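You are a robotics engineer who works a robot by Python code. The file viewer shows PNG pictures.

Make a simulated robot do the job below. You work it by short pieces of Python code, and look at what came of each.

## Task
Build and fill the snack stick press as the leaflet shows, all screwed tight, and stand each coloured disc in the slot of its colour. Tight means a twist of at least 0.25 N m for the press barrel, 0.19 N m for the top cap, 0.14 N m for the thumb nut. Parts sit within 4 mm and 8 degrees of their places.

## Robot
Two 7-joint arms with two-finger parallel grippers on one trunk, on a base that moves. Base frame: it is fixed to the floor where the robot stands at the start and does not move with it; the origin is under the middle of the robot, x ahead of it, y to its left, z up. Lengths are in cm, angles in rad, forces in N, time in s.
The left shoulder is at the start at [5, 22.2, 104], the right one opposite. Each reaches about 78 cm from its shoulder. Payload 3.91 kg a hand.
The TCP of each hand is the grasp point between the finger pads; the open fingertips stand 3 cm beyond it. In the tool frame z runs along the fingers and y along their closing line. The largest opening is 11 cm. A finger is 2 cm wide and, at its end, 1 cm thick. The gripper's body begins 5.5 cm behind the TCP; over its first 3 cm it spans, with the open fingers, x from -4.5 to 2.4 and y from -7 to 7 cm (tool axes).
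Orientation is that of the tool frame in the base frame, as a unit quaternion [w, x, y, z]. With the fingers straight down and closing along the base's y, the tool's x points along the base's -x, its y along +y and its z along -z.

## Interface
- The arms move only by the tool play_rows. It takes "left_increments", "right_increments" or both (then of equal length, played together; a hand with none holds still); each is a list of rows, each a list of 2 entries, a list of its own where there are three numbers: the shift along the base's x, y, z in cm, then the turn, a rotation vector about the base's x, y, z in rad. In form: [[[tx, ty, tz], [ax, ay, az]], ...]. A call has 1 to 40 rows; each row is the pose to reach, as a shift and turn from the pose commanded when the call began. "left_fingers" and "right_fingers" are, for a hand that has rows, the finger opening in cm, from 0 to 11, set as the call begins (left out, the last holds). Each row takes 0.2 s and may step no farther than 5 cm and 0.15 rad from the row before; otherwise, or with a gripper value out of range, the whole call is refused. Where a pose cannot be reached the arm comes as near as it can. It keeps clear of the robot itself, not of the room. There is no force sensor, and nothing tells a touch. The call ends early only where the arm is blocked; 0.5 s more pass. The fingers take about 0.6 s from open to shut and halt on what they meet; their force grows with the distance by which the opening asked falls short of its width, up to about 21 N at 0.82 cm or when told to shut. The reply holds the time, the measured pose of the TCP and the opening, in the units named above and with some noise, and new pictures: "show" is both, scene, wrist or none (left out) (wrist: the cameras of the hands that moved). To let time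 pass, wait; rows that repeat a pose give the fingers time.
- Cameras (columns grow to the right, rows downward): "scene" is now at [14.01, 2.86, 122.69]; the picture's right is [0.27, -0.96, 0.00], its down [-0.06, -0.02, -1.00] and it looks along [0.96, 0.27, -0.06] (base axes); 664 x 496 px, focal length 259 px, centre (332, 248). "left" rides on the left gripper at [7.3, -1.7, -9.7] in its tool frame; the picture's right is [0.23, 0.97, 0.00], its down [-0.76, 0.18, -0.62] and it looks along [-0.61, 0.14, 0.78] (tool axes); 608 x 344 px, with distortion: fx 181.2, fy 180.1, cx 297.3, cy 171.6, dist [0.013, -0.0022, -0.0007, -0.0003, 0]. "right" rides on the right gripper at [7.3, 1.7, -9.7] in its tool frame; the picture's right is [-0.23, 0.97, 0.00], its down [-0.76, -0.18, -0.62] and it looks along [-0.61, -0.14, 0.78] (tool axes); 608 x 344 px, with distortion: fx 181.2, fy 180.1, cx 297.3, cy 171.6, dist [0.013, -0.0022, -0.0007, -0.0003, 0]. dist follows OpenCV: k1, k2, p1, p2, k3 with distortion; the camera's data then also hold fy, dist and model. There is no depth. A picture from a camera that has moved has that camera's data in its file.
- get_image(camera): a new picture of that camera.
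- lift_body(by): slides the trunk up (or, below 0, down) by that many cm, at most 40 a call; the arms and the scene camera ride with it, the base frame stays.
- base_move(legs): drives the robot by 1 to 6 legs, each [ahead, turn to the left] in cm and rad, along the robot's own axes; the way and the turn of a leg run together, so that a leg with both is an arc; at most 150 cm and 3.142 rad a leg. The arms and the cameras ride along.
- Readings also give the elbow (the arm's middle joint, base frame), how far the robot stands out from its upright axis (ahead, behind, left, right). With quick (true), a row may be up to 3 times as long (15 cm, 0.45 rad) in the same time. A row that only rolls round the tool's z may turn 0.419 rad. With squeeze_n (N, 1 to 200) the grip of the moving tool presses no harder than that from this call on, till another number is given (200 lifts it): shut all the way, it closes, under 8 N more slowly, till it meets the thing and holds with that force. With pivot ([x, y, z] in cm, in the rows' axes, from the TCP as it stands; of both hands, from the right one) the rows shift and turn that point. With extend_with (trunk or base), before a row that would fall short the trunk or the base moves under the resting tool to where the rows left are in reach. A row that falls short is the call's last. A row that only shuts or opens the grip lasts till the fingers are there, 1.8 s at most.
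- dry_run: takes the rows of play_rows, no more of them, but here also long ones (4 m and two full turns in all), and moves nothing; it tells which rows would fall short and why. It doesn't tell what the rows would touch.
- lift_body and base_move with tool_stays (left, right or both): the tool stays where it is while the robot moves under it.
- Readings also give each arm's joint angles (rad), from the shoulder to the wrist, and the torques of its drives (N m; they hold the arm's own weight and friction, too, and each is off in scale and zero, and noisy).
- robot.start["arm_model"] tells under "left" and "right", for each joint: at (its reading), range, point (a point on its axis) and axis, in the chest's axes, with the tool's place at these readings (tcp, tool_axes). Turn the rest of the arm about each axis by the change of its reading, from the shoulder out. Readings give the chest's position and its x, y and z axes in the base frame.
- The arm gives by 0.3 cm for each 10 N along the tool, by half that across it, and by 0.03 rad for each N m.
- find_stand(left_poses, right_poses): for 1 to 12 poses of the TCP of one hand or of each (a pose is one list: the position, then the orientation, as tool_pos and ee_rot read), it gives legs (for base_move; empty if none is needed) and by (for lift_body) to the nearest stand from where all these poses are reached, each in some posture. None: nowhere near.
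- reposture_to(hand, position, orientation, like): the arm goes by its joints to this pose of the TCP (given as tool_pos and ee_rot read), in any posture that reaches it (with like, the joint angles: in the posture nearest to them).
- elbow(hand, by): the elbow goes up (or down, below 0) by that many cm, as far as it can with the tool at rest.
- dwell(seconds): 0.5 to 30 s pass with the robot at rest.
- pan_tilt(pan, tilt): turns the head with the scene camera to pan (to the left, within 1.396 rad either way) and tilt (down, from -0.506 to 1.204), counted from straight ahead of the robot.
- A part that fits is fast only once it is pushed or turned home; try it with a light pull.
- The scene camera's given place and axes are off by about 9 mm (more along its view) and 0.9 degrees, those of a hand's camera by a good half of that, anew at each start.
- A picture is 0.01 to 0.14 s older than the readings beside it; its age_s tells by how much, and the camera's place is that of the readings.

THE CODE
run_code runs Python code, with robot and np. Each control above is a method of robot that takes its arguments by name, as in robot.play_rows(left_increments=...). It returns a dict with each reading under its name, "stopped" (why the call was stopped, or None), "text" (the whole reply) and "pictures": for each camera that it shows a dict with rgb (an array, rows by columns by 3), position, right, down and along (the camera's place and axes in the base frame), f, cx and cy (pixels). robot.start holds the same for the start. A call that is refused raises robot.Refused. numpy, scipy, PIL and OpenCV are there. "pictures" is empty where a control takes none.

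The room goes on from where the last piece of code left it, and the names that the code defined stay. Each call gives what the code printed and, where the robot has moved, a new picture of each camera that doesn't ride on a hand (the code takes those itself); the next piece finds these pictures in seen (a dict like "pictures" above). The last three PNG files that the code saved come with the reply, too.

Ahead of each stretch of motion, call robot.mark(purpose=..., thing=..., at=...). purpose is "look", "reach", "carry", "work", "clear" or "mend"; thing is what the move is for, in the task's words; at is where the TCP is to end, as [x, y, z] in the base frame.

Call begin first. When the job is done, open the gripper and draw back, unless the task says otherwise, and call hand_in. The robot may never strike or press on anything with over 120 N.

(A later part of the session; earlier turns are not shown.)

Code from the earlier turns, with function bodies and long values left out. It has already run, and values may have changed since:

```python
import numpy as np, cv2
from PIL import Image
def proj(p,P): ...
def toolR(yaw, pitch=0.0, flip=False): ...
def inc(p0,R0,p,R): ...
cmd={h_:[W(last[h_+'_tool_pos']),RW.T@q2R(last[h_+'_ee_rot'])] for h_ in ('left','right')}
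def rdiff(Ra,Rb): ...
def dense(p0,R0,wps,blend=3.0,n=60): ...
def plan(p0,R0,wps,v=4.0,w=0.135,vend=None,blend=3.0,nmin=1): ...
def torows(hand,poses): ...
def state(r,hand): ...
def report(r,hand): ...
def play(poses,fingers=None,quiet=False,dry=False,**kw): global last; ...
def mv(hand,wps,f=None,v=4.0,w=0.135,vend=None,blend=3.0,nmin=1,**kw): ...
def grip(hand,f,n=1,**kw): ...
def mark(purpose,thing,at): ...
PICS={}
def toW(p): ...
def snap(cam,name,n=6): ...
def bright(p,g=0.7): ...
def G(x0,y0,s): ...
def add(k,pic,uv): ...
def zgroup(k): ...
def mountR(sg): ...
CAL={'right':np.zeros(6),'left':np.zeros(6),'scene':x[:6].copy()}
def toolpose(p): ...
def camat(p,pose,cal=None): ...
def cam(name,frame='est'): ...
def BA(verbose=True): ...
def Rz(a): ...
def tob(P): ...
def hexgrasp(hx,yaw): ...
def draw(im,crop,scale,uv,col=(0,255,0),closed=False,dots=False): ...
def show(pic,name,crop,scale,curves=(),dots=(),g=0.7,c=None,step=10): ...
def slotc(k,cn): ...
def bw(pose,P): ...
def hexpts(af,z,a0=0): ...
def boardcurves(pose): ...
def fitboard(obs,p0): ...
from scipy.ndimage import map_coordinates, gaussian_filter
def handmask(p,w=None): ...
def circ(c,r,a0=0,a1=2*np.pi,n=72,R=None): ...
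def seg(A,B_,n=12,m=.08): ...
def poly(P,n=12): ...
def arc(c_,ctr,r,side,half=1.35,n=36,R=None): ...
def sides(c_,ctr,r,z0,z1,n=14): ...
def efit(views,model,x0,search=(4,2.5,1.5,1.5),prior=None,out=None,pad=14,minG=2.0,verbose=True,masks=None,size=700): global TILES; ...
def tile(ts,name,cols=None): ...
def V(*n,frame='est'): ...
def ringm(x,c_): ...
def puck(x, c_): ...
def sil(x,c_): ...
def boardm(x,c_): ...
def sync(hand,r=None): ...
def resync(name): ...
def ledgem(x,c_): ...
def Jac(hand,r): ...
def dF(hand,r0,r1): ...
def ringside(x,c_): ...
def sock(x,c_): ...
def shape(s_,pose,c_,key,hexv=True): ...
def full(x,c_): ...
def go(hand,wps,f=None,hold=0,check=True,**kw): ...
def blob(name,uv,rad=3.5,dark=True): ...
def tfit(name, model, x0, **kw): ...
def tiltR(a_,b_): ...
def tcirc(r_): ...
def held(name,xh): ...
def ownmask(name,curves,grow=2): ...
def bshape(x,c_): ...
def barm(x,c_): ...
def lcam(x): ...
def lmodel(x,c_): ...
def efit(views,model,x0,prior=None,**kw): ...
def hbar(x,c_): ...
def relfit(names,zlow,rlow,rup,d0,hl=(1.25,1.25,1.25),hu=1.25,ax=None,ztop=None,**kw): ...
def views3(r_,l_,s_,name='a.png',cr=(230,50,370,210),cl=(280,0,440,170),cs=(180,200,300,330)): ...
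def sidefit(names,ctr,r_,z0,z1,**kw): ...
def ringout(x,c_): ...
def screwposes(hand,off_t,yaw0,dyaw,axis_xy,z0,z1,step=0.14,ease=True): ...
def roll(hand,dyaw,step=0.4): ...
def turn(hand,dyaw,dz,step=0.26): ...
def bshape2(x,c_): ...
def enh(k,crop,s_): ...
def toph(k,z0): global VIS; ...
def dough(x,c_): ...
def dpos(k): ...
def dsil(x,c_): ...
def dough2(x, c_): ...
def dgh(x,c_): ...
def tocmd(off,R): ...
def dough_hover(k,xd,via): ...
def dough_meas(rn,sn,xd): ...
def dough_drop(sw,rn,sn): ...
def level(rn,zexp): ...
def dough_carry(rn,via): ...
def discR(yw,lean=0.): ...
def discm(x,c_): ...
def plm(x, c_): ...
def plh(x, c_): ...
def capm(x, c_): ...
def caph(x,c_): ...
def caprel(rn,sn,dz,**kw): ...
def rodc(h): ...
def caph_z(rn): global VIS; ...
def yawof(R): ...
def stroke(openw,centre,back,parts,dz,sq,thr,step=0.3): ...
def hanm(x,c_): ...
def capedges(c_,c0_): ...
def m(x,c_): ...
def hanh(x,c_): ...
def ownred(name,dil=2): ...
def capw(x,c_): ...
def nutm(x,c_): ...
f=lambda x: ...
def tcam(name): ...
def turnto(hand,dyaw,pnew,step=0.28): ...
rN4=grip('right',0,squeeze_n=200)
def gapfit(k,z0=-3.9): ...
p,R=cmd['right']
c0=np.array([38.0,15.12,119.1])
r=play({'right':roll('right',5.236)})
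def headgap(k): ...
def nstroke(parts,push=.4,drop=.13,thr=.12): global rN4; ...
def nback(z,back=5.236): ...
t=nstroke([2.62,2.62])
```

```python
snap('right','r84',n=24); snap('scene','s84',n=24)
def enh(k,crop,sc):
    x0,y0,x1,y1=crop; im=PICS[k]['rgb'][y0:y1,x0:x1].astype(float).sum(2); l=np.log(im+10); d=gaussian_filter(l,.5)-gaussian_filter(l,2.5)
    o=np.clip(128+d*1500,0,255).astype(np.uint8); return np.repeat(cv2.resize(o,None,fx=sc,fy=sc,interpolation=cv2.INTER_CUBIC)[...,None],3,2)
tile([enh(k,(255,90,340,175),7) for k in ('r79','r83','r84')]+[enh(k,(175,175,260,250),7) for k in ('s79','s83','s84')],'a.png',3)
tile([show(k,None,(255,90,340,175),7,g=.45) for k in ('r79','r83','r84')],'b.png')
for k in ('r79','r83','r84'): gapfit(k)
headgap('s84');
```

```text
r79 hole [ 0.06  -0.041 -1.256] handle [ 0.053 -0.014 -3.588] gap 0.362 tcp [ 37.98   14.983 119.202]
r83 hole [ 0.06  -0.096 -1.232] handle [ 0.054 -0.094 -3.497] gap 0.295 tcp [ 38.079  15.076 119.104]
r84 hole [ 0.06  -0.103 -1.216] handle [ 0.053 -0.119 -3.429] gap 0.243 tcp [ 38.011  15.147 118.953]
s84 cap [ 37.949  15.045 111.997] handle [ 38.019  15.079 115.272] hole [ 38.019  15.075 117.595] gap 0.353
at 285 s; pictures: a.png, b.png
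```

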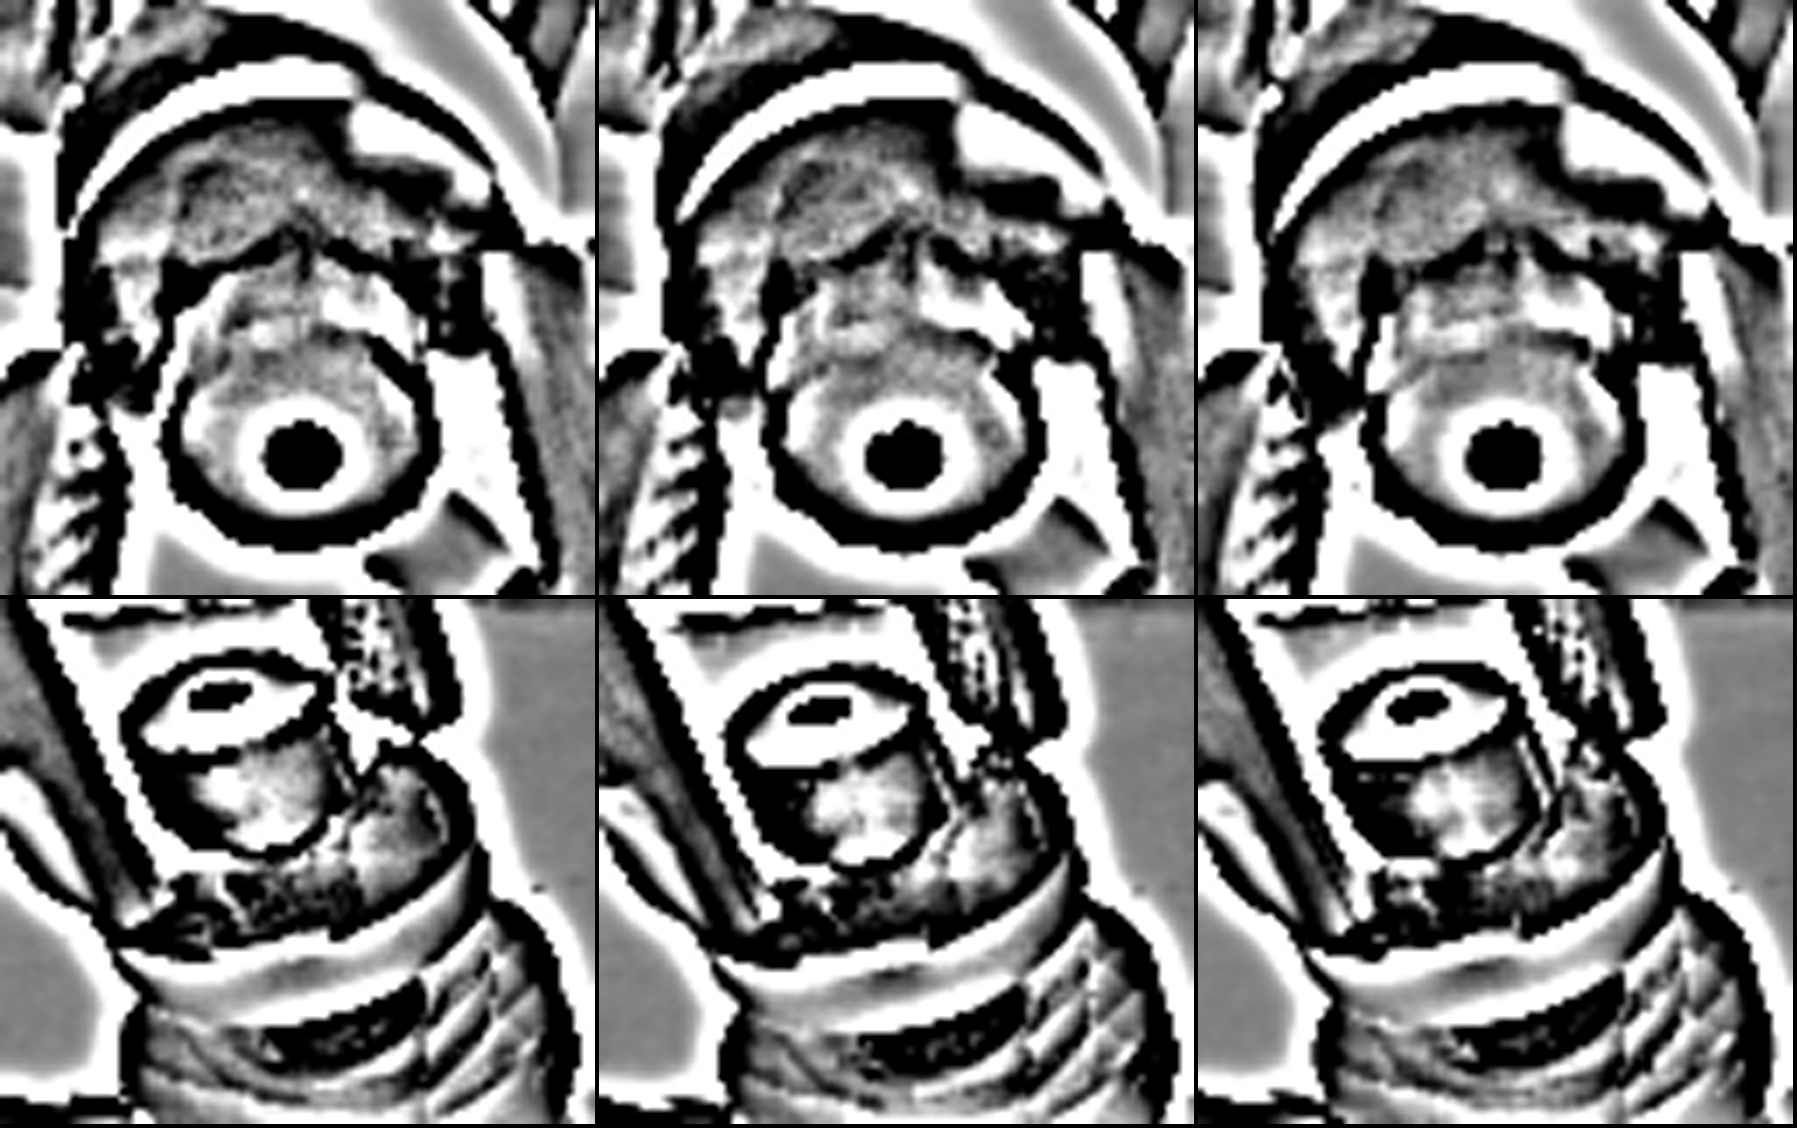

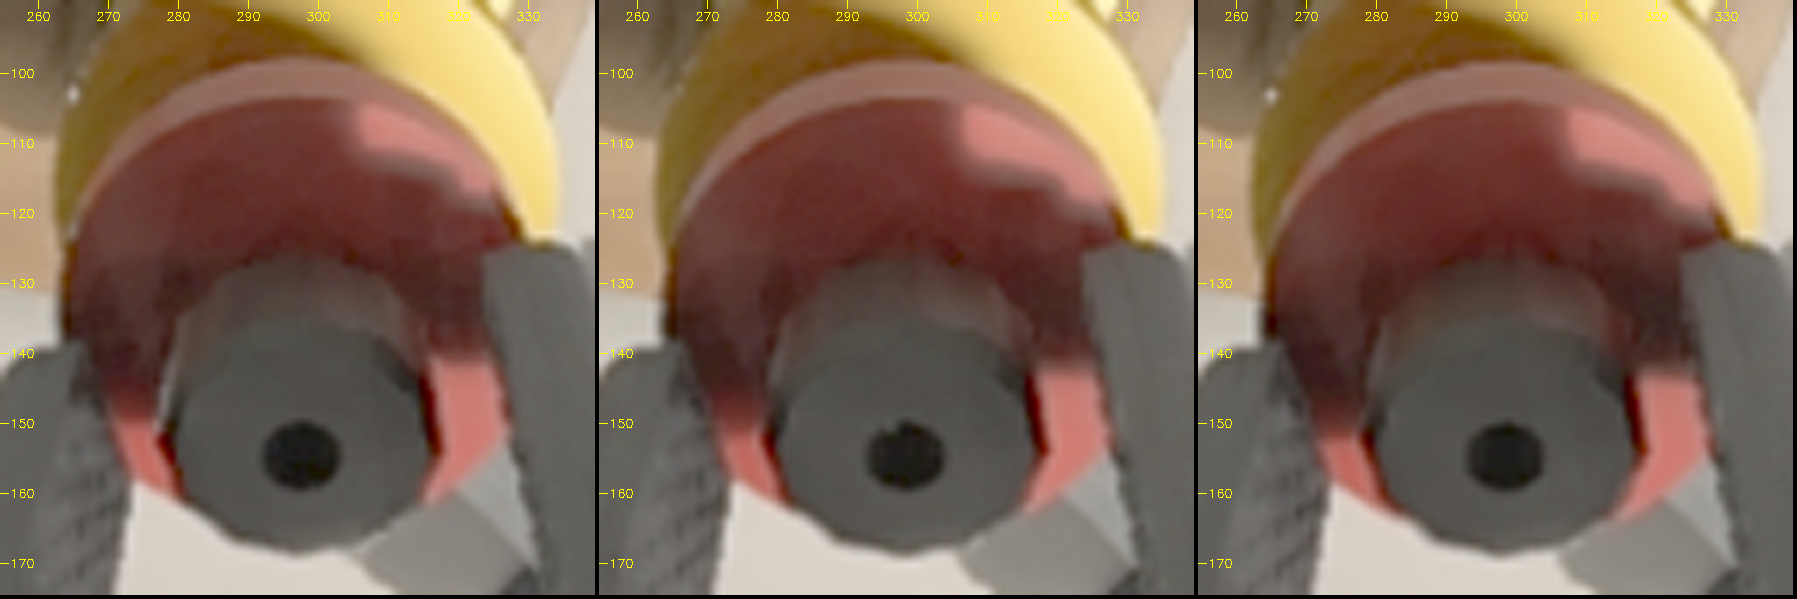

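```python
t=nstroke([2.62,2.62],push=.42,drop=.1)
if not t:
    nback(118.92); snap('scene','s85'); snap('right','r85')
    T=[headgap('s85')]; gapfit('r85',-3.45)
    t=nstroke([1.75,1.75,1.74],push=.42,drop=.1)
    if not t:
        nback(118.85); snap('scene','s86'); snap('right','r86')
        T.append(headgap('s86')); gapfit('r86',-3.4)
    tile(T,'a.png',3)
print(t)
```

```text
right t=288.0 pos [ 38.092  15.177 118.83 ] err [0.092 0.077 0.3  ] rerr(mrad) [6. 7. 4.] grip 2.83 elbow [ 30.701 -12.638 138.   ] 
   q [2.126, 0.117, -1.728, 1.525, -1.009, 1.518, 0.11] tau [10.0, 1.85, 2.86, -3.26, -0.48, -0.01, 0.05] chest z 122.68 
right t=290.5 pos [ 38.097  15.164 118.82 ] err [0.097 0.064 0.34 ] rerr(mrad) [ 4. -5.  9.] grip 2.83 elbow [ 23.908  -9.119 145.69 ] 
   q [2.489, -0.024, -2.169, 1.532, -0.546, 1.23, 2.443] tau [8.13, 2.72, 1.0, -3.28, -0.14, 0.04, 0.05] chest z 122.7 
s85 cap [ 37.95   15.036 112.001] handle [ 38.019  14.971 115.379] hole [ 38.019  15.    117.55 ] gap 0.201
r85 hole [ 0.06   0.025 -1.187] handle [ 0.054  0.074 -3.16 ] gap 0.003 tcp [ 38.058  15.1   119.003]
right t=297.0 pos [ 38.012  15.113 119.01 ] err [0.012 0.013 0.543] rerr(mrad) [ 0.  0. 11.] grip 2.84 elbow [ 32.307 -12.885 135.55 ] 
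   q [2.018, 0.126, -1.595, 1.527, -1.127, 1.621, -0.7] tau [8.72, 1.59, 2.22, -1.5, -0.26, -0.18, 0.08] chest z 122.75 
right t=299.1 pos [ 38.084  15.105 119.01 ] err [0.084 0.005 0.577] rerr(mrad) [ 8. -0. -1.] grip 2.84 elbow [ 29.284 -12.771 140.12 ] 
   q [2.22, 0.099, -1.838, 1.529, -0.909, 1.436, 0.948] tau [8.33, 1.07, 1.59, -2.69, -0.26, 0.1, -0.04] chest z 122.75 
right t=301.1 pos [ 38.078  15.118 119.01 ] err [0.078 0.018 0.61 ] rerr(mrad) [ 5. -6.  6.] grip 2.84 elbow [ 24.531  -9.601 145.24 ] 
   q [2.464, -0.01, -2.138, 1.531, -0.586, 1.246, 2.477] tau [6.53, 2.43, 0.72, -2.53, -0.05, -0.26, 0.08] chest z 122.64 
s86 cap [ 37.949  15.049 112.002] handle [ 38.019  15.14  115.331] hole [ 38.019  15.117 117.545] gap 0.244
r86 hole [ 0.06  -0.1   -1.103] handle [ 0.055 -0.113 -3.05 ] gap -0.023 tcp [ 38.105  15.059 118.908]
False
at 305 s; pictures: scene, a.png
```

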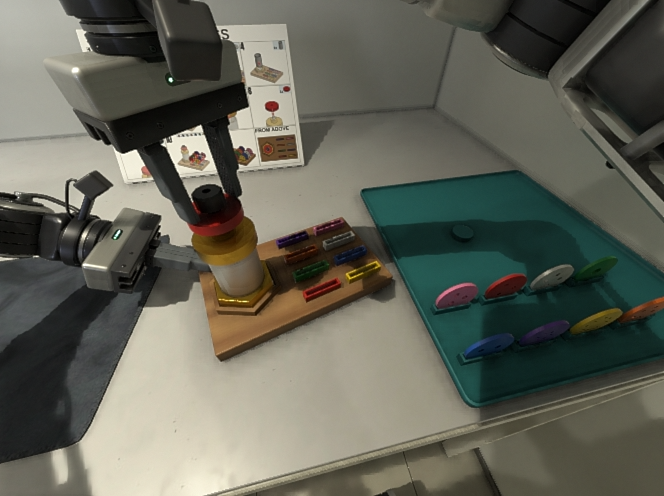

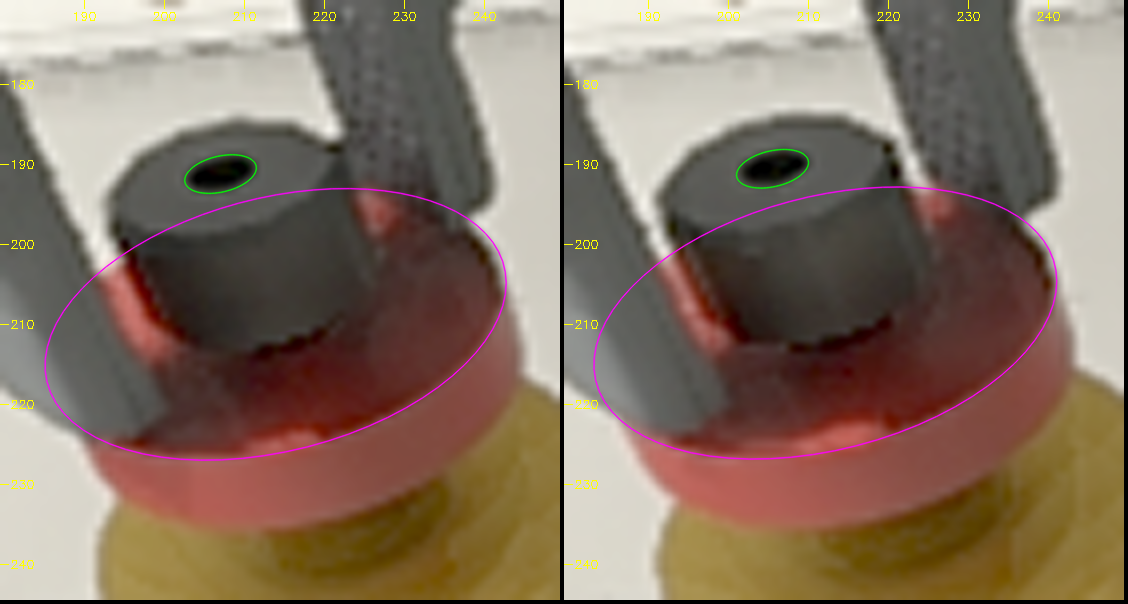

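```python
pL,RL0=cmd['left']
for yw in (-1.3,-1.5,-1.7,-1.9):
    RLh=toolR(yw,np.pi/2,True); d_=RLh[:,2]
    ax3=np.array([38.02,15.08,114.25])
    wps=[(pL+[0,1.0,1.5],RL0,1.),(ax3-10*d_+[0,0,-1],RLh,3.),(ax3-1.9*d_,RLh)]
    ps=plan(pL,RL0,wps)
    d=robot.dry_run(left_increments=torows('left',ps)); print(yw,len(ps),d['text'][:400])
print(RLh)
print({k:v['range'] for k,v in enumerate(robot.start['arm_model']['left']['joints'])} if 'joints' in robot.start['arm_model']['left'] else robot.start['arm_model']['left'])
```

```text
-1.3 9 every row is in reach
-1.5 8 every row is in reach
-1.7 8 every row is in reach
-1.9 9 every row is in reach
[[-0.    -0.946 -0.323]
 [-0.     0.323 -0.946]
 [ 1.     0.    -0.   ]]
{'at': [-0.08482, 2.51467, 0.92677, 1.5605, -0.48031, 2.0094, -2.35375], 'range': [[-1.15192, 2.96706], [-0.40143, 2.56563], [-2.56563, 2.56563], [0.03491, 2.51327], [-2.86234, 2.86234], [-2.00713, 2.00713], [-3.00197, 3.00197]], 'point': [[5.0, 15.78, 0.0], [5.0, 22.22, 0.0], [5.61, 27.46, 7.2], [8.32, 38.39, 24.85], [14.33, 33.66, 30.37], [26.84, 21.09, 38.69], [26.84, 21.09, 33.19]], 'axis': [[0.0, -1.0, 0.0], [0.9964, 0.0, -0.0847], [-0.0686, -0.5866, -0.807], [0.767, 0.4863, -0.4187], [-0.6387, 0.6416, -0.4248], [0.7089, 0.7054, -0.0005], [0.0003, 0.0004, 1.0]], 'slides': [False, False, False, False, False, False, False], 'tcp': [26.83, 21.09, 19.69], 'tool_axes': [[-1.0, 0.0, 0.0003], [0.0, 1.0, -0.0004], [-0.0003, -0.0004, -1.0]]}
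at 305 s; pictures: scene
```

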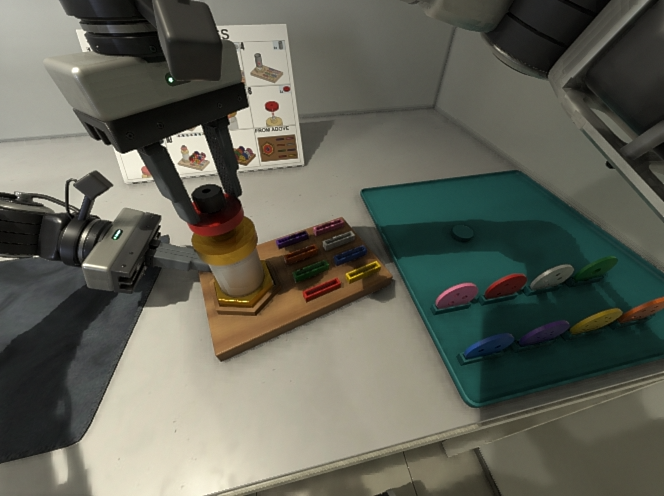

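```python
RLh=toolR(-1.5,np.pi/2,True); dL=RLh[:,2]; ax3=np.array([38.02,15.08,114.25])
mark('reach','red handle',ax3-1.9*dL)
wps=[(pL+[0,1.0,2.0],RL0,1.),(ax3-10*dL+[0,0,-1],RLh,3.),(ax3-7*dL,RLh)]
ps=plan(pL,RL0,wps,v=3.,vend=.3); print(len(ps),[p_[0] for p_ in ps[:4]])
d=robot.dry_run(left_increments=torows('left',ps)); assert 'every row' in d['text']
play({'left':ps[:2]},quiet=True)
r=play({'left':ps[2:]},{'left':8.0})
snap('scene','s87'); snap('left','l87')
Image.fromarray(cv2.resize(bright(PICS['s87'],.7)[:330,:400],None,fx=3,fy=3,interpolation=cv2.INTER_CUBIC)).save('a.png')
Image.fromarray(cv2.resize(bright(PICS['l87'],.7),None,fx=2,fy=2,interpolation=cv2.INTER_CUBIC)).save('b.png')
```

```text
8 [array([ 43.153,  23.105, 104.126]), array([ 42.591,  23.758, 105.934]), array([ 41.147,  24.113, 107.937]), array([ 39.701,  24.468, 109.94 ])]
left t=307.2 pos [ 37.684  22.066 114.25 ] err [0.16  0.004 0.   ] rerr(mrad) [ 1. -1. -3.] grip 8.01 elbow [ 19.132  57.673 130.44 ] 
   q [-0.995, 2.136, 0.539, 2.042, 0.681, 0.857, -2.414] tau [8.6, 2.84, 5.28, -0.22, 0.55, 0.76, -0.02] chest z 122.63
at 307 s; pictures: scene, a.png, b.png
```

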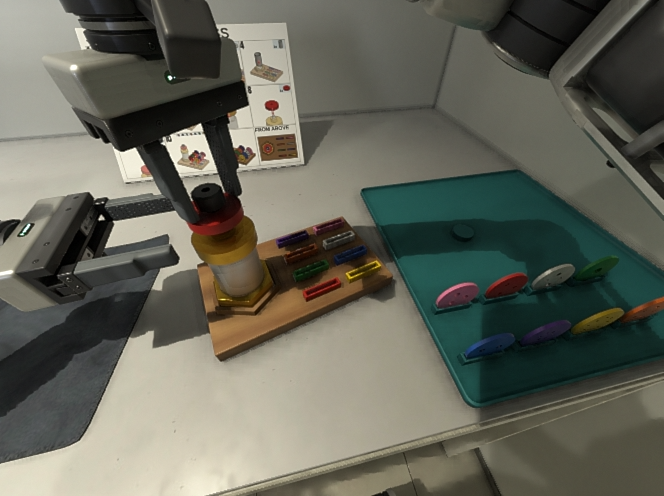

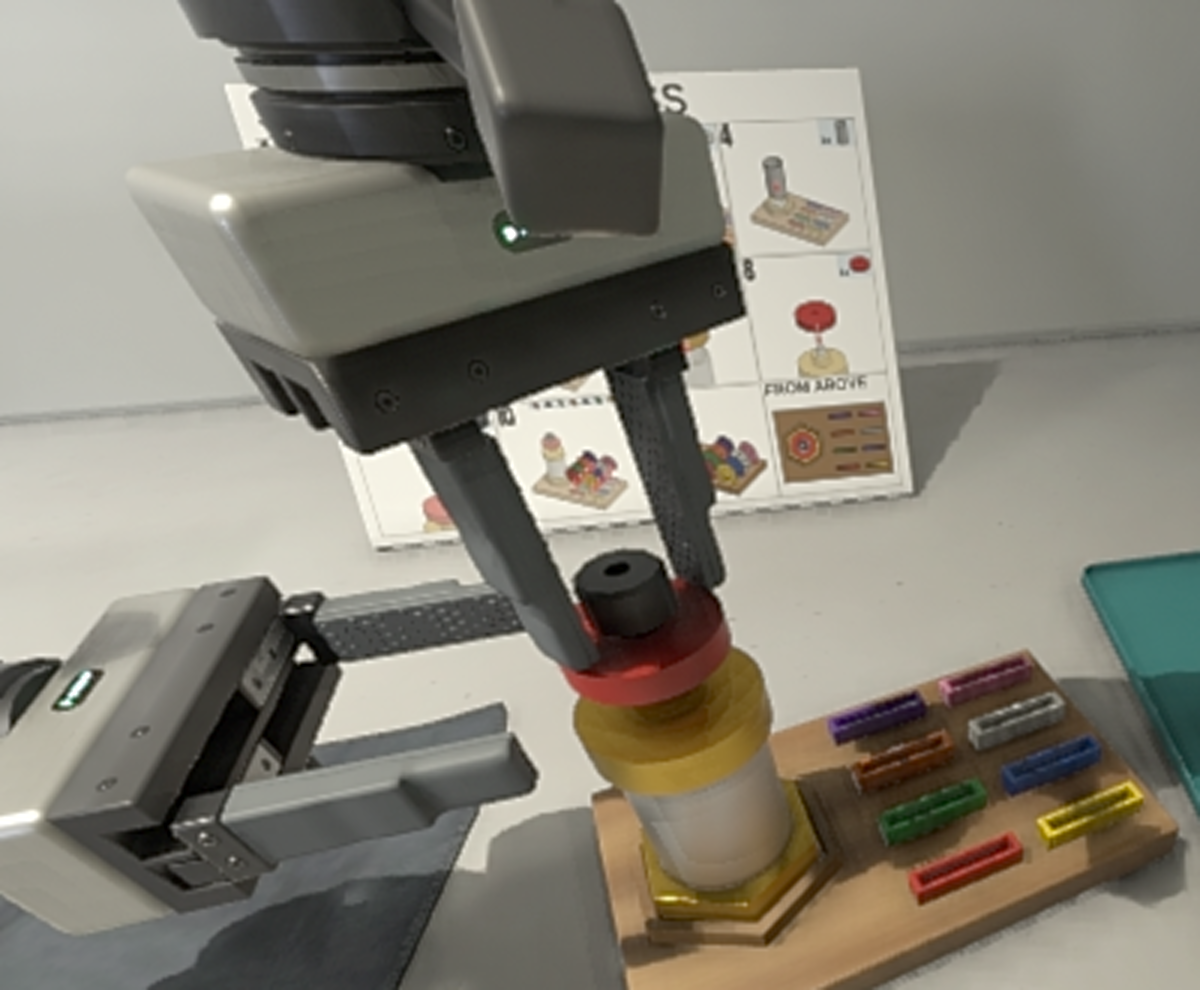

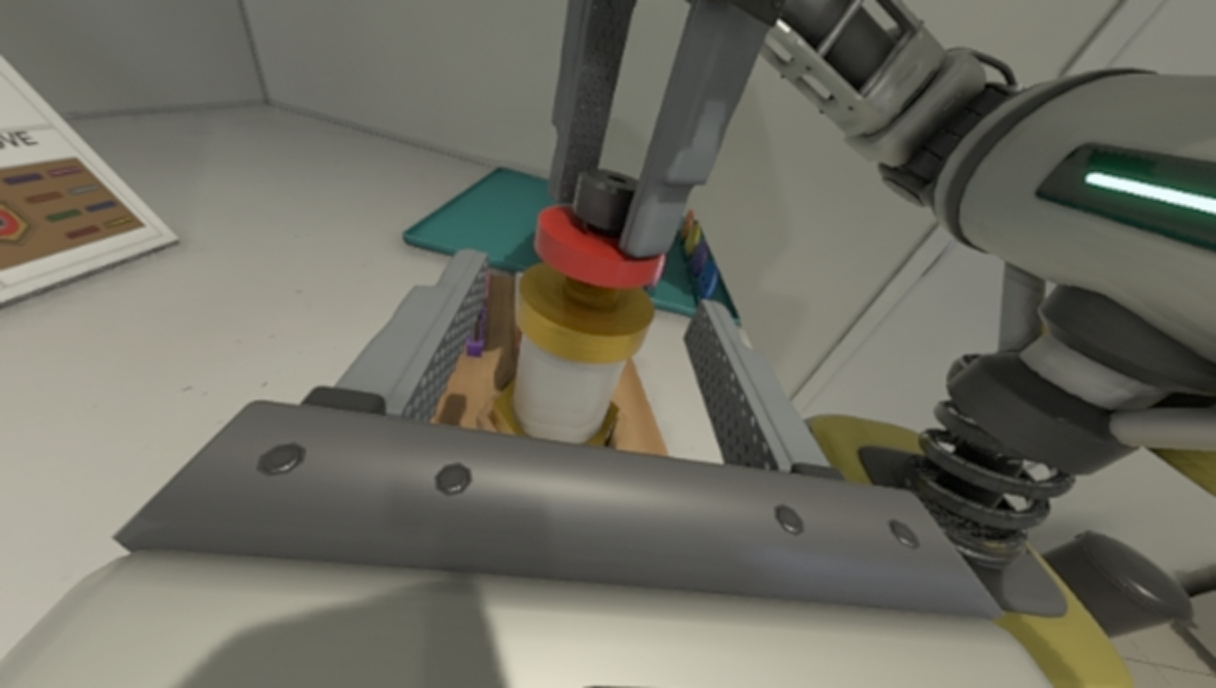

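```python
print(CAL['left'])
def hc(x,c_):
    h_=np.array(x[:3]); cp=np.array([x[3],x[4],x[2]-3.32])
    return [arc(c_,h_,2.88,'near',1.3),arc(c_,h_-[0,0,1.08],2.88,'near',1.3),arc(c_,cp,3.478,'near',1.4),arc(c_,cp-[0,0,1.61],3.478,'near',1.2)]
xl=efit(V('l87'),hc,[38.02,15.08,115.32,37.92,15.08],prior=lambda x:[(x[3]-x[0]+.07)/.1,(x[4]-x[1])/.1]); T=TILES[0]
print('left tcp',cam('l87')['tool'][0],cam('l87')['position'])
h_=xl[:3]
cs=[circ(h_+[0,0,.28],1.48)[0],circ(h_+[0,0,1.97],.42)[0],circ(h_+[0,0,1.69],1.48)[0],circ(h_,2.88)[0]]
tile([T,show('l87',None,(260,75,340,150),10,g=.55),show('l87',None,(260,75,340,150),10,g=.55,curves=cs)],'a.png')
```

```text
[-0.193 -0.354  0.686  0.001  0.012 -0.002]
fit [ 38.144  15.826 115.796  38.104  15.459] sd [0.029 0.167 0.096 0.027 0.115] n [141] med px 0.06
left tcp [ 37.711  22.072 114.238] [ 38.941  31.119 121.351]
at 307 s; pictures: none, as the robot has not moved
```

View a.png

```text
The path a.png is not an absolute path, it should start with `/`. Maybe you meant /a.png?
```

```python
tile([T,show('l87',None,(260,75,340,150),9,g=.55),show('l87',None,(260,75,340,150),9,g=.55,curves=cs)],'d.png')
import os; print(os.getcwd())
```

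```text
/workdir/runs/start0
at 307 s; pictures: none, as the robot has not moved
```

View /workdir/runs/start0/d.png

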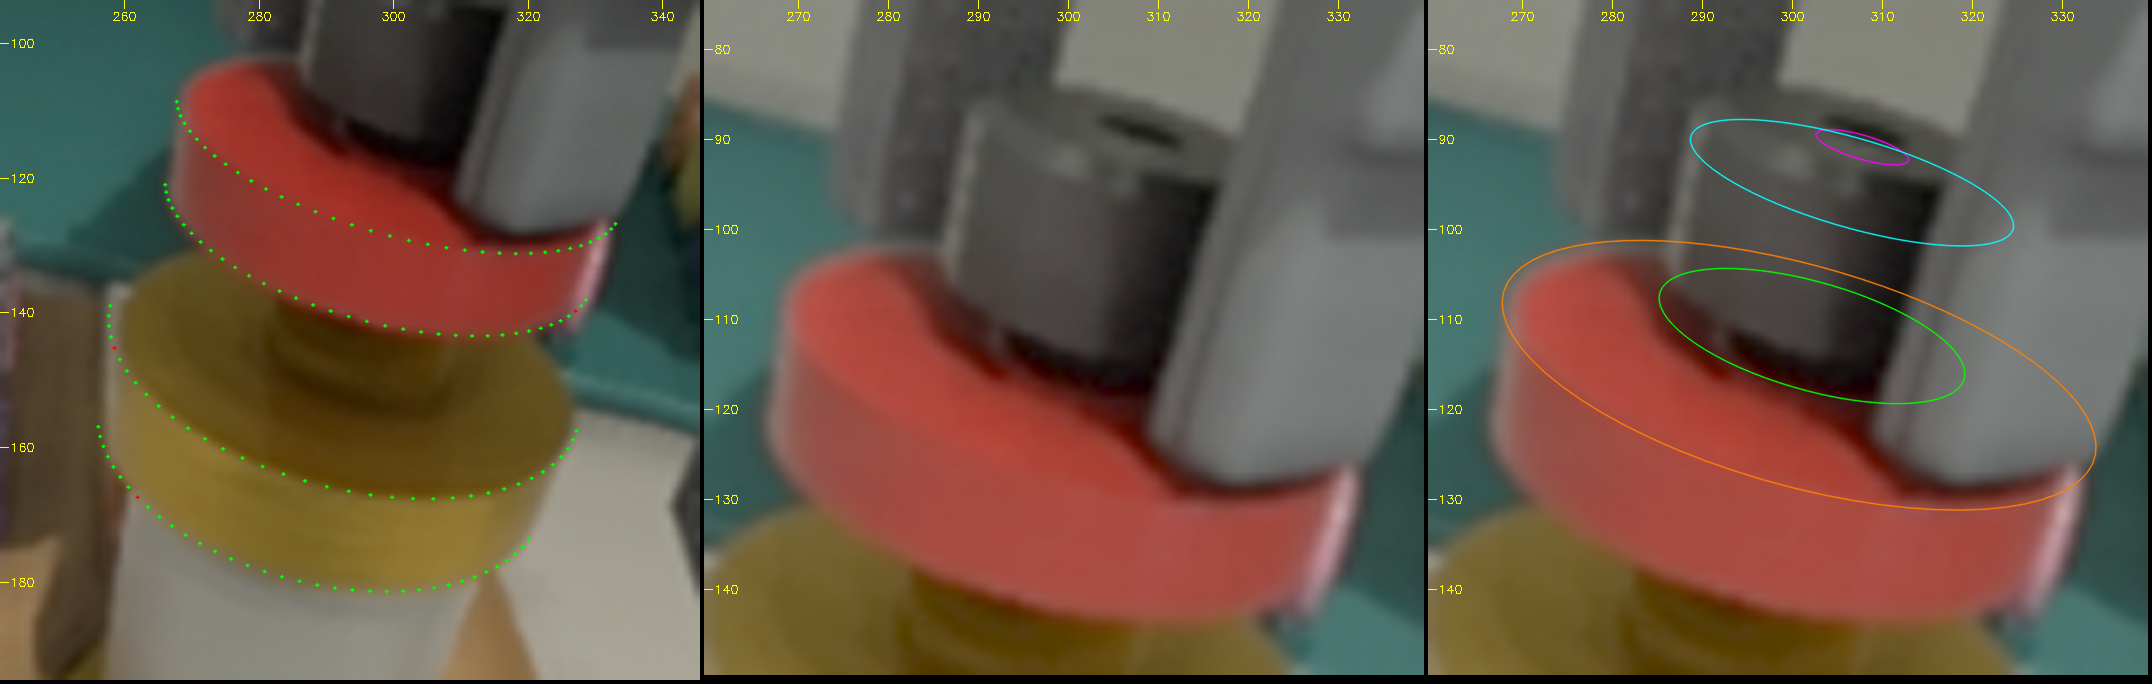

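```python
import time
for f_ in ('a.png','b.png','d.png'): print(f_,os.path.exists(f_) and (os.path.getsize(f_),time.time()-os.path.getmtime(f_)))
print(tile,Image.open('d.png').size)
```

```text
a.png (606199, 26.672926425933838)
b.png (567584, 41.91703915596008)
d.png (554603, 16.82506227493286)
<function tile at 0x7fa580311b20> (2152, 684)
at 307 s; pictures: none, as the robot has not moved
```

```python
axL=np.array([38.03,15.1,114.3])
r=go('left',[(axL-1.9*dL,RLh)],v=2.)
rL0=r
r=grip('left',0,squeeze_n=200); dF('left',rL0,r); rL1=r
snap('scene','s88'); snap('left','l88'); snap('right','r88')
Image.fromarray(cv2.resize(bright(PICS['s88'],.7)[:330,:400],None,fx=3,fy=3,interpolation=cv2.INTER_CUBIC)).save('a.png')
tile([show('l88',None,(230,80,370,200),6,g=.55),show('r88',None,(230,80,370,200),6,g=.55)],'b.png')
```

```text
left t=308.7 pos [ 37.963  16.84  114.25 ] err [ 0.068 -0.155 -0.05 ] rerr(mrad) [ 1. -3. -1.] grip 8.01 elbow [ 22.767  55.124 130.76 ] 
   q [-1.073, 2.276, 0.637, 2.07, 0.883, 0.763, -2.566] tau [9.42, 1.8, 5.46, -0.08, 0.5, 0.79, -0.02] chest z 122.66 
left t=309.9 pos [ 37.956  16.822 114.24 ] err [ 0.06  -0.174 -0.06 ] rerr(mrad) [-0. -0.  2.] grip 5.71 elbow [ 22.767  55.124 130.76 ] 
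   q [-1.073, 2.276, 0.637, 2.07, 0.883, 0.761, -2.566] tau [9.88, 1.75, 5.2, -0.35, 0.42, 0.88, 0.03] chest z 122.66 
   force by hand (N) [0.2 1.8 0.3] torque [ 0.06  0.05 -0.23]
at 310 s; pictures: scene, a.png, b.png
```

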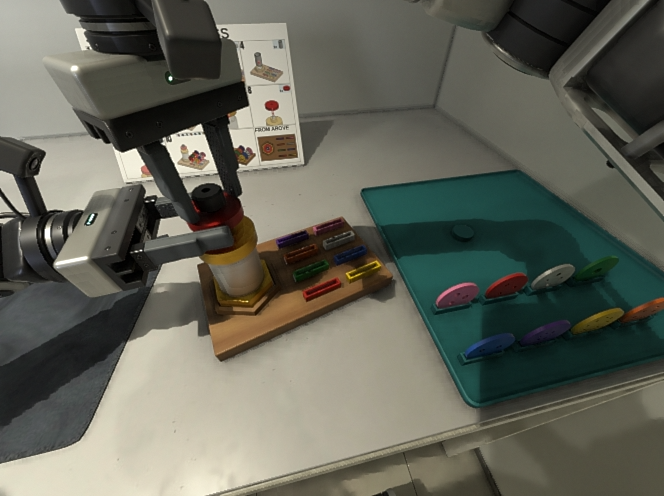

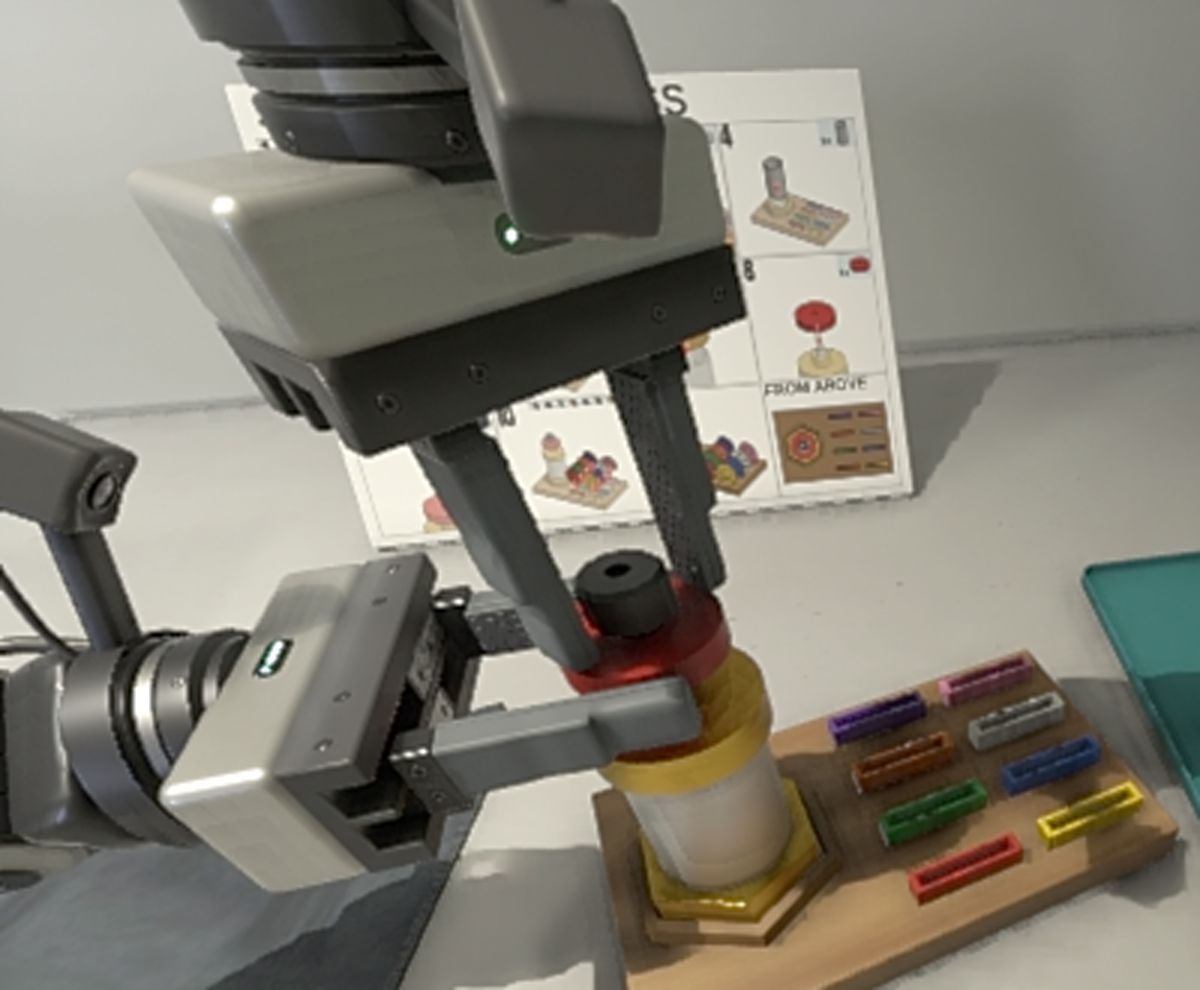

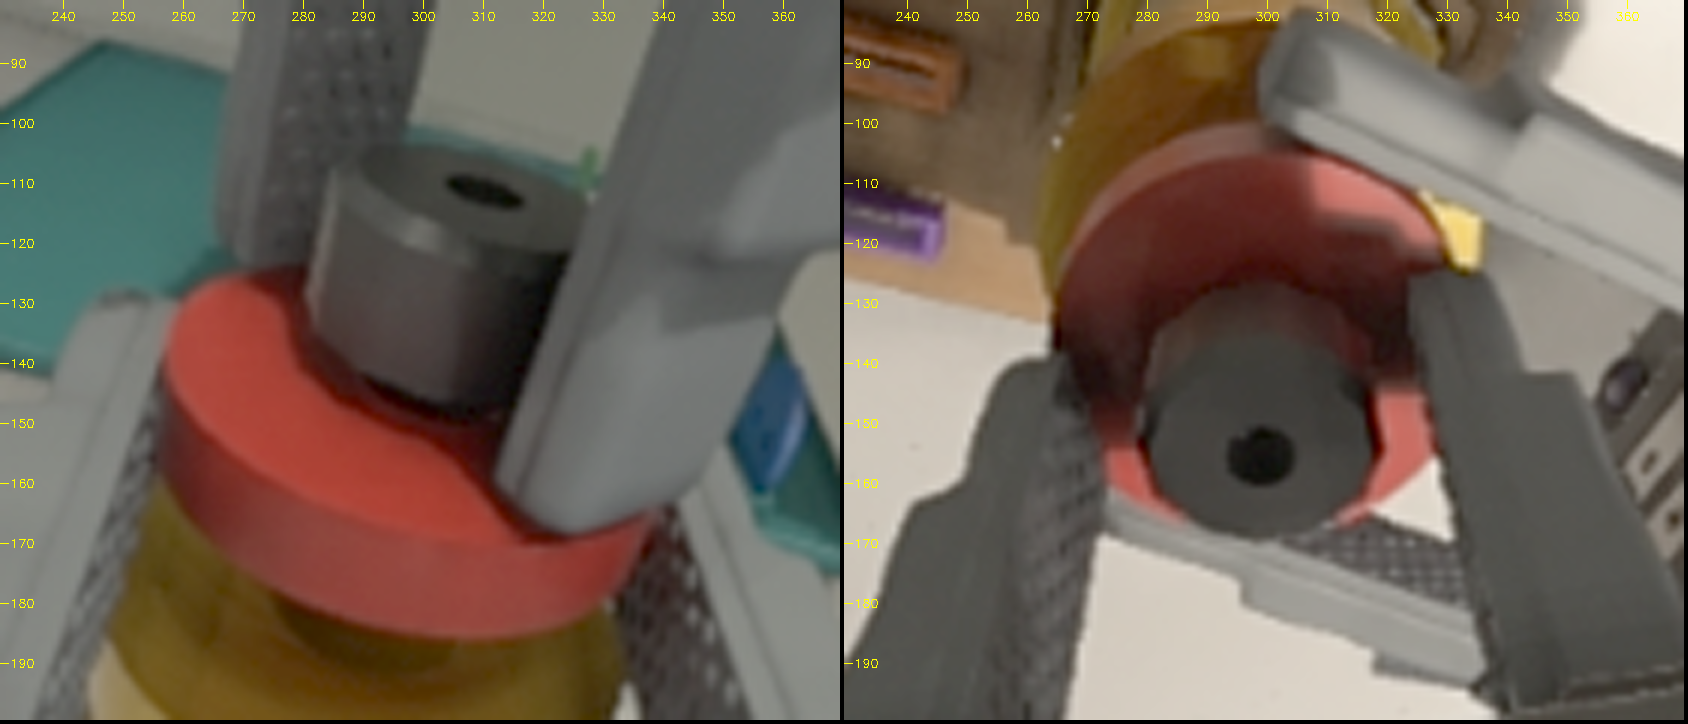

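```python
mark('work','thumb nut',[38.0,15.1,118.6])
rN4=grip('right',0,squeeze_n=200); p=cmd['right'][0].copy()
for a_ in (.6,.6):
    r=play({'right':turnto('right',-a_,p-[0,0,.4],step=.2)})
    dF('left',rL1,r)
    if r['right_joint torques'][6]>.12: break
snap('left','l89'); snap('right','r89')
tile([show('l89',None,(230,80,370,200),6,g=.55),show('r89',None,(230,80,370,200),6,g=.55)],'b.png')
```

```text
right t=310.9 pos [ 38.171  15.134 118.89 ] err [0.171 0.034 0.04 ] rerr(mrad) [5. 5. 5.] grip 2.83 elbow [ 33.68  -12.962 131.73 ] 
   q [1.873, 0.119, -1.421, 1.525, -1.271, 1.758, -2.391] tau [11.71, 1.93, 4.95, -2.65, -0.49, 0.2, -0.02] chest z 122.66 
right t=312.1 pos [ 37.969  14.957 118.91 ] err [-0.031 -0.143  0.46 ] rerr(mrad) [ 4. -3.  3.] grip 2.83 elbow [ 33.364 -12.811 132.67 ] 
   q [1.908, 0.126, -1.464, 1.534, -1.239, 1.719, -1.798] tau [8.68, 2.59, 2.7, -1.51, -0.46, 0.34, 0.06] chest z 122.66 
   force by hand (N) [-0.9  2.3  1.1] torque [0.04 0.01 0.  ]
right t=313.3 pos [ 37.972  14.989 118.91 ] err [-0.028 -0.111  0.46 ] rerr(mrad) [2. 4. 9.] grip 2.83 elbow [ 32.839 -12.931 133.98 ] 
   q [1.957, 0.127, -1.527, 1.529, -1.187, 1.672, -1.222] tau [9.56, 2.43, 2.45, -2.04, -0.46, 0.03, 0.07] chest z 122.98 
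   force by hand (N) [0.1 0.5 1.4] torque [-0.06 -0.02  0.  ]
at 313 s; pictures: scene, b.png
```

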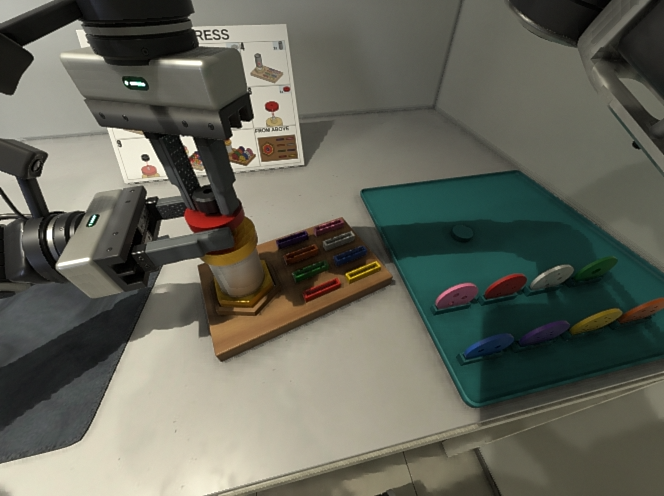

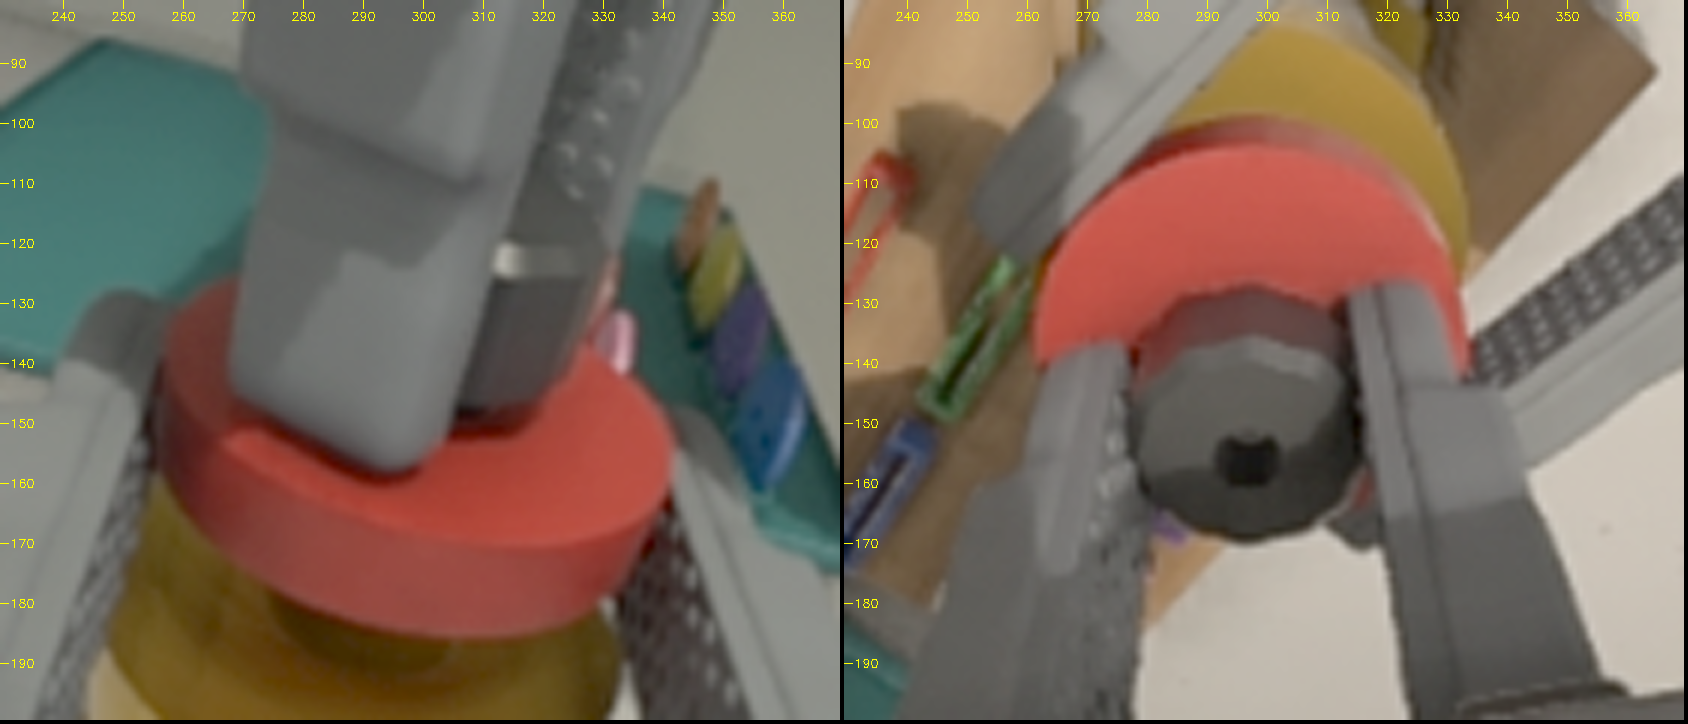

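```python
d=robot.dry_run(right_increments=torows('right',turnto('right',-4.03,cmd['right'][0]))); print(d['text'])
if 'every row' in d['text']:
    for a_ in (1.35,1.35,1.336):
        r=play({'right':turnto('right',-a_,cmd['right'][0]-[0,0,.03],step=.28)})
        dF('left',rL1,r)
        if r['right_joint torques'][6]>.12 or r['stopped']: break
snap('left','l90'); snap('right','r90')
tile([show('l90',None,(230,80,370,200),6,g=.55),show('r90',None,(230,80,370,200),6,g=.55)],'b.png')
```

```text
every row is in reach
right t=315.0 pos [ 37.949  14.933 118.91 ] err [-0.051 -0.167  0.49 ] rerr(mrad) [5. 3. 5.] grip 2.83 elbow [ 31.463 -13.123 137.31 ] 
   q [2.086, 0.127, -1.681, 1.534, -1.054, 1.55, 0.075] tau [9.17, 2.76, 2.19, -2.01, -0.51, 0.36, 0.05] chest z 122.95 
   force by hand (N) [-0.1  1.3  1.5] torque [-0.01 -0.01  0.04]
right t=316.6 pos [ 37.966  15.002 118.91 ] err [-0.034 -0.098  0.52 ] rerr(mrad) [11.  4.  1.] grip 2.83 elbow [ 28.907 -12.4   141.09 ] 
   q [2.246, 0.093, -1.876, 1.532, -0.873, 1.405, 1.33] tau [8.76, 2.25, 1.35, -3.25, -0.57, 0.23, 0.06] chest z 122.97 
   force by hand (N) [-1.7  2.9  1.9] torque [ 0.06  0.01 -0.  ]
right t=318.1 pos [ 37.982  15.146 118.84 ] err [-0.018  0.046  0.48 ] rerr(mrad) [ 4.  1. 12.] grip 2.83 elbow [ 25.068  -9.875 144.6  ] 
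   q [2.443, -0.002, -2.115, 1.527, -0.611, 1.264, 2.492] tau [8.01, 2.98, 0.69, -3.87, -0.53, 0.05, 0.06] chest z 122.7 
   force by hand (N) [-1.2  2.8  1.9] torque [ 0.03 -0.02 -0.  ]
at 318 s; pictures: scene, b.png
```

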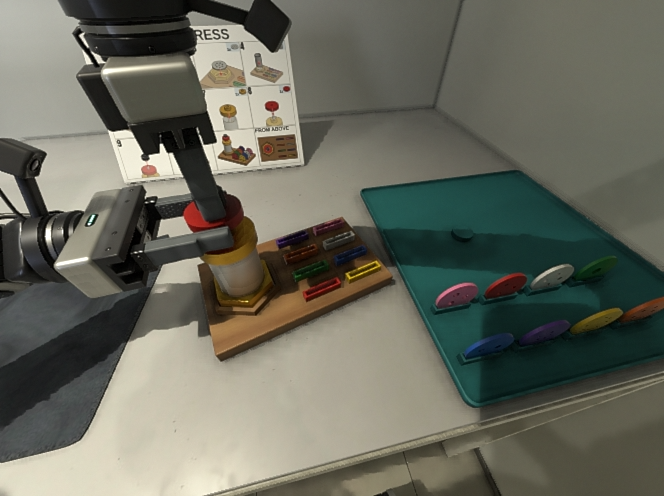

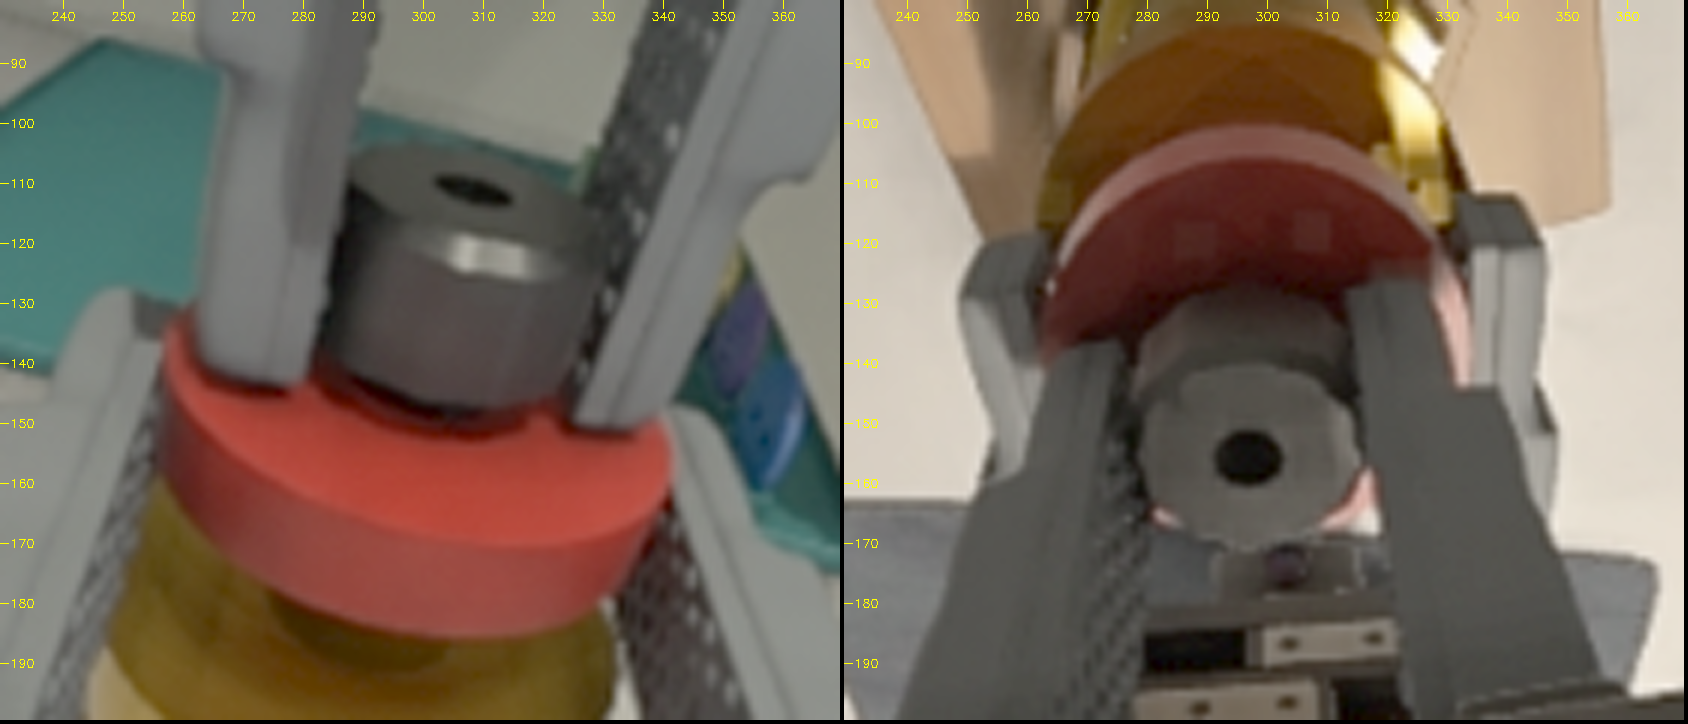

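```python
snap('left','l90',n=20)
def nh(x,c_):
    h_=np.array(x[:3]); n_=np.array([x[3],x[1],0])
    return [arc(c_,h_,2.88,'near',1.3),arc(c_,h_-[0,0,1.08],2.88,'near',1.2),circ(n_+[0,0,x[2]+x[4]],.42,n=30),
            arc(c_,n_+[0,0,x[2]+x[4]],x[5],'near',.8,n=20),arc(c_,n_+[0,0,x[2]+x[4]-x[6]],1.45,'near',.8,n=20),arc(c_,n_+[0,0,x[2]+x[7]],1.45,'near',.7,n=20),arc(c_,n_+[0,0,x[2]+x[4]],x[5],'far',.6,n=20)]
x0=[38.1,15.4,115.6,38.1,2.15,1.2,.25,.45]
h0=efit(V('l90'),lambda x,c_:nh(list(x)+x0[3:],c_)[:2],x0[:3],search=(8,4,2,1.5))
xx=efit(V('l90'),nh,list(h0)+[h0[0]]+x0[4:],search=(3,2,1.5,1),out='a.png',size=1000)
show('l90','b.png',(270,95,345,165),14,g=.45);
```

```text
fit [ 38.188  15.785 116.071] sd [0.045 0.149 0.12 ] n [41] med px 0.15
fit [ 38.198  15.804 116.086  38.261   2.124   0.911   0.375   0.459] sd [0.044 0.144 0.117 0.043 0.073 0.038 0.023 0.039] n [124] med px 0.18
at 318 s; pictures: a.png, b.png
```

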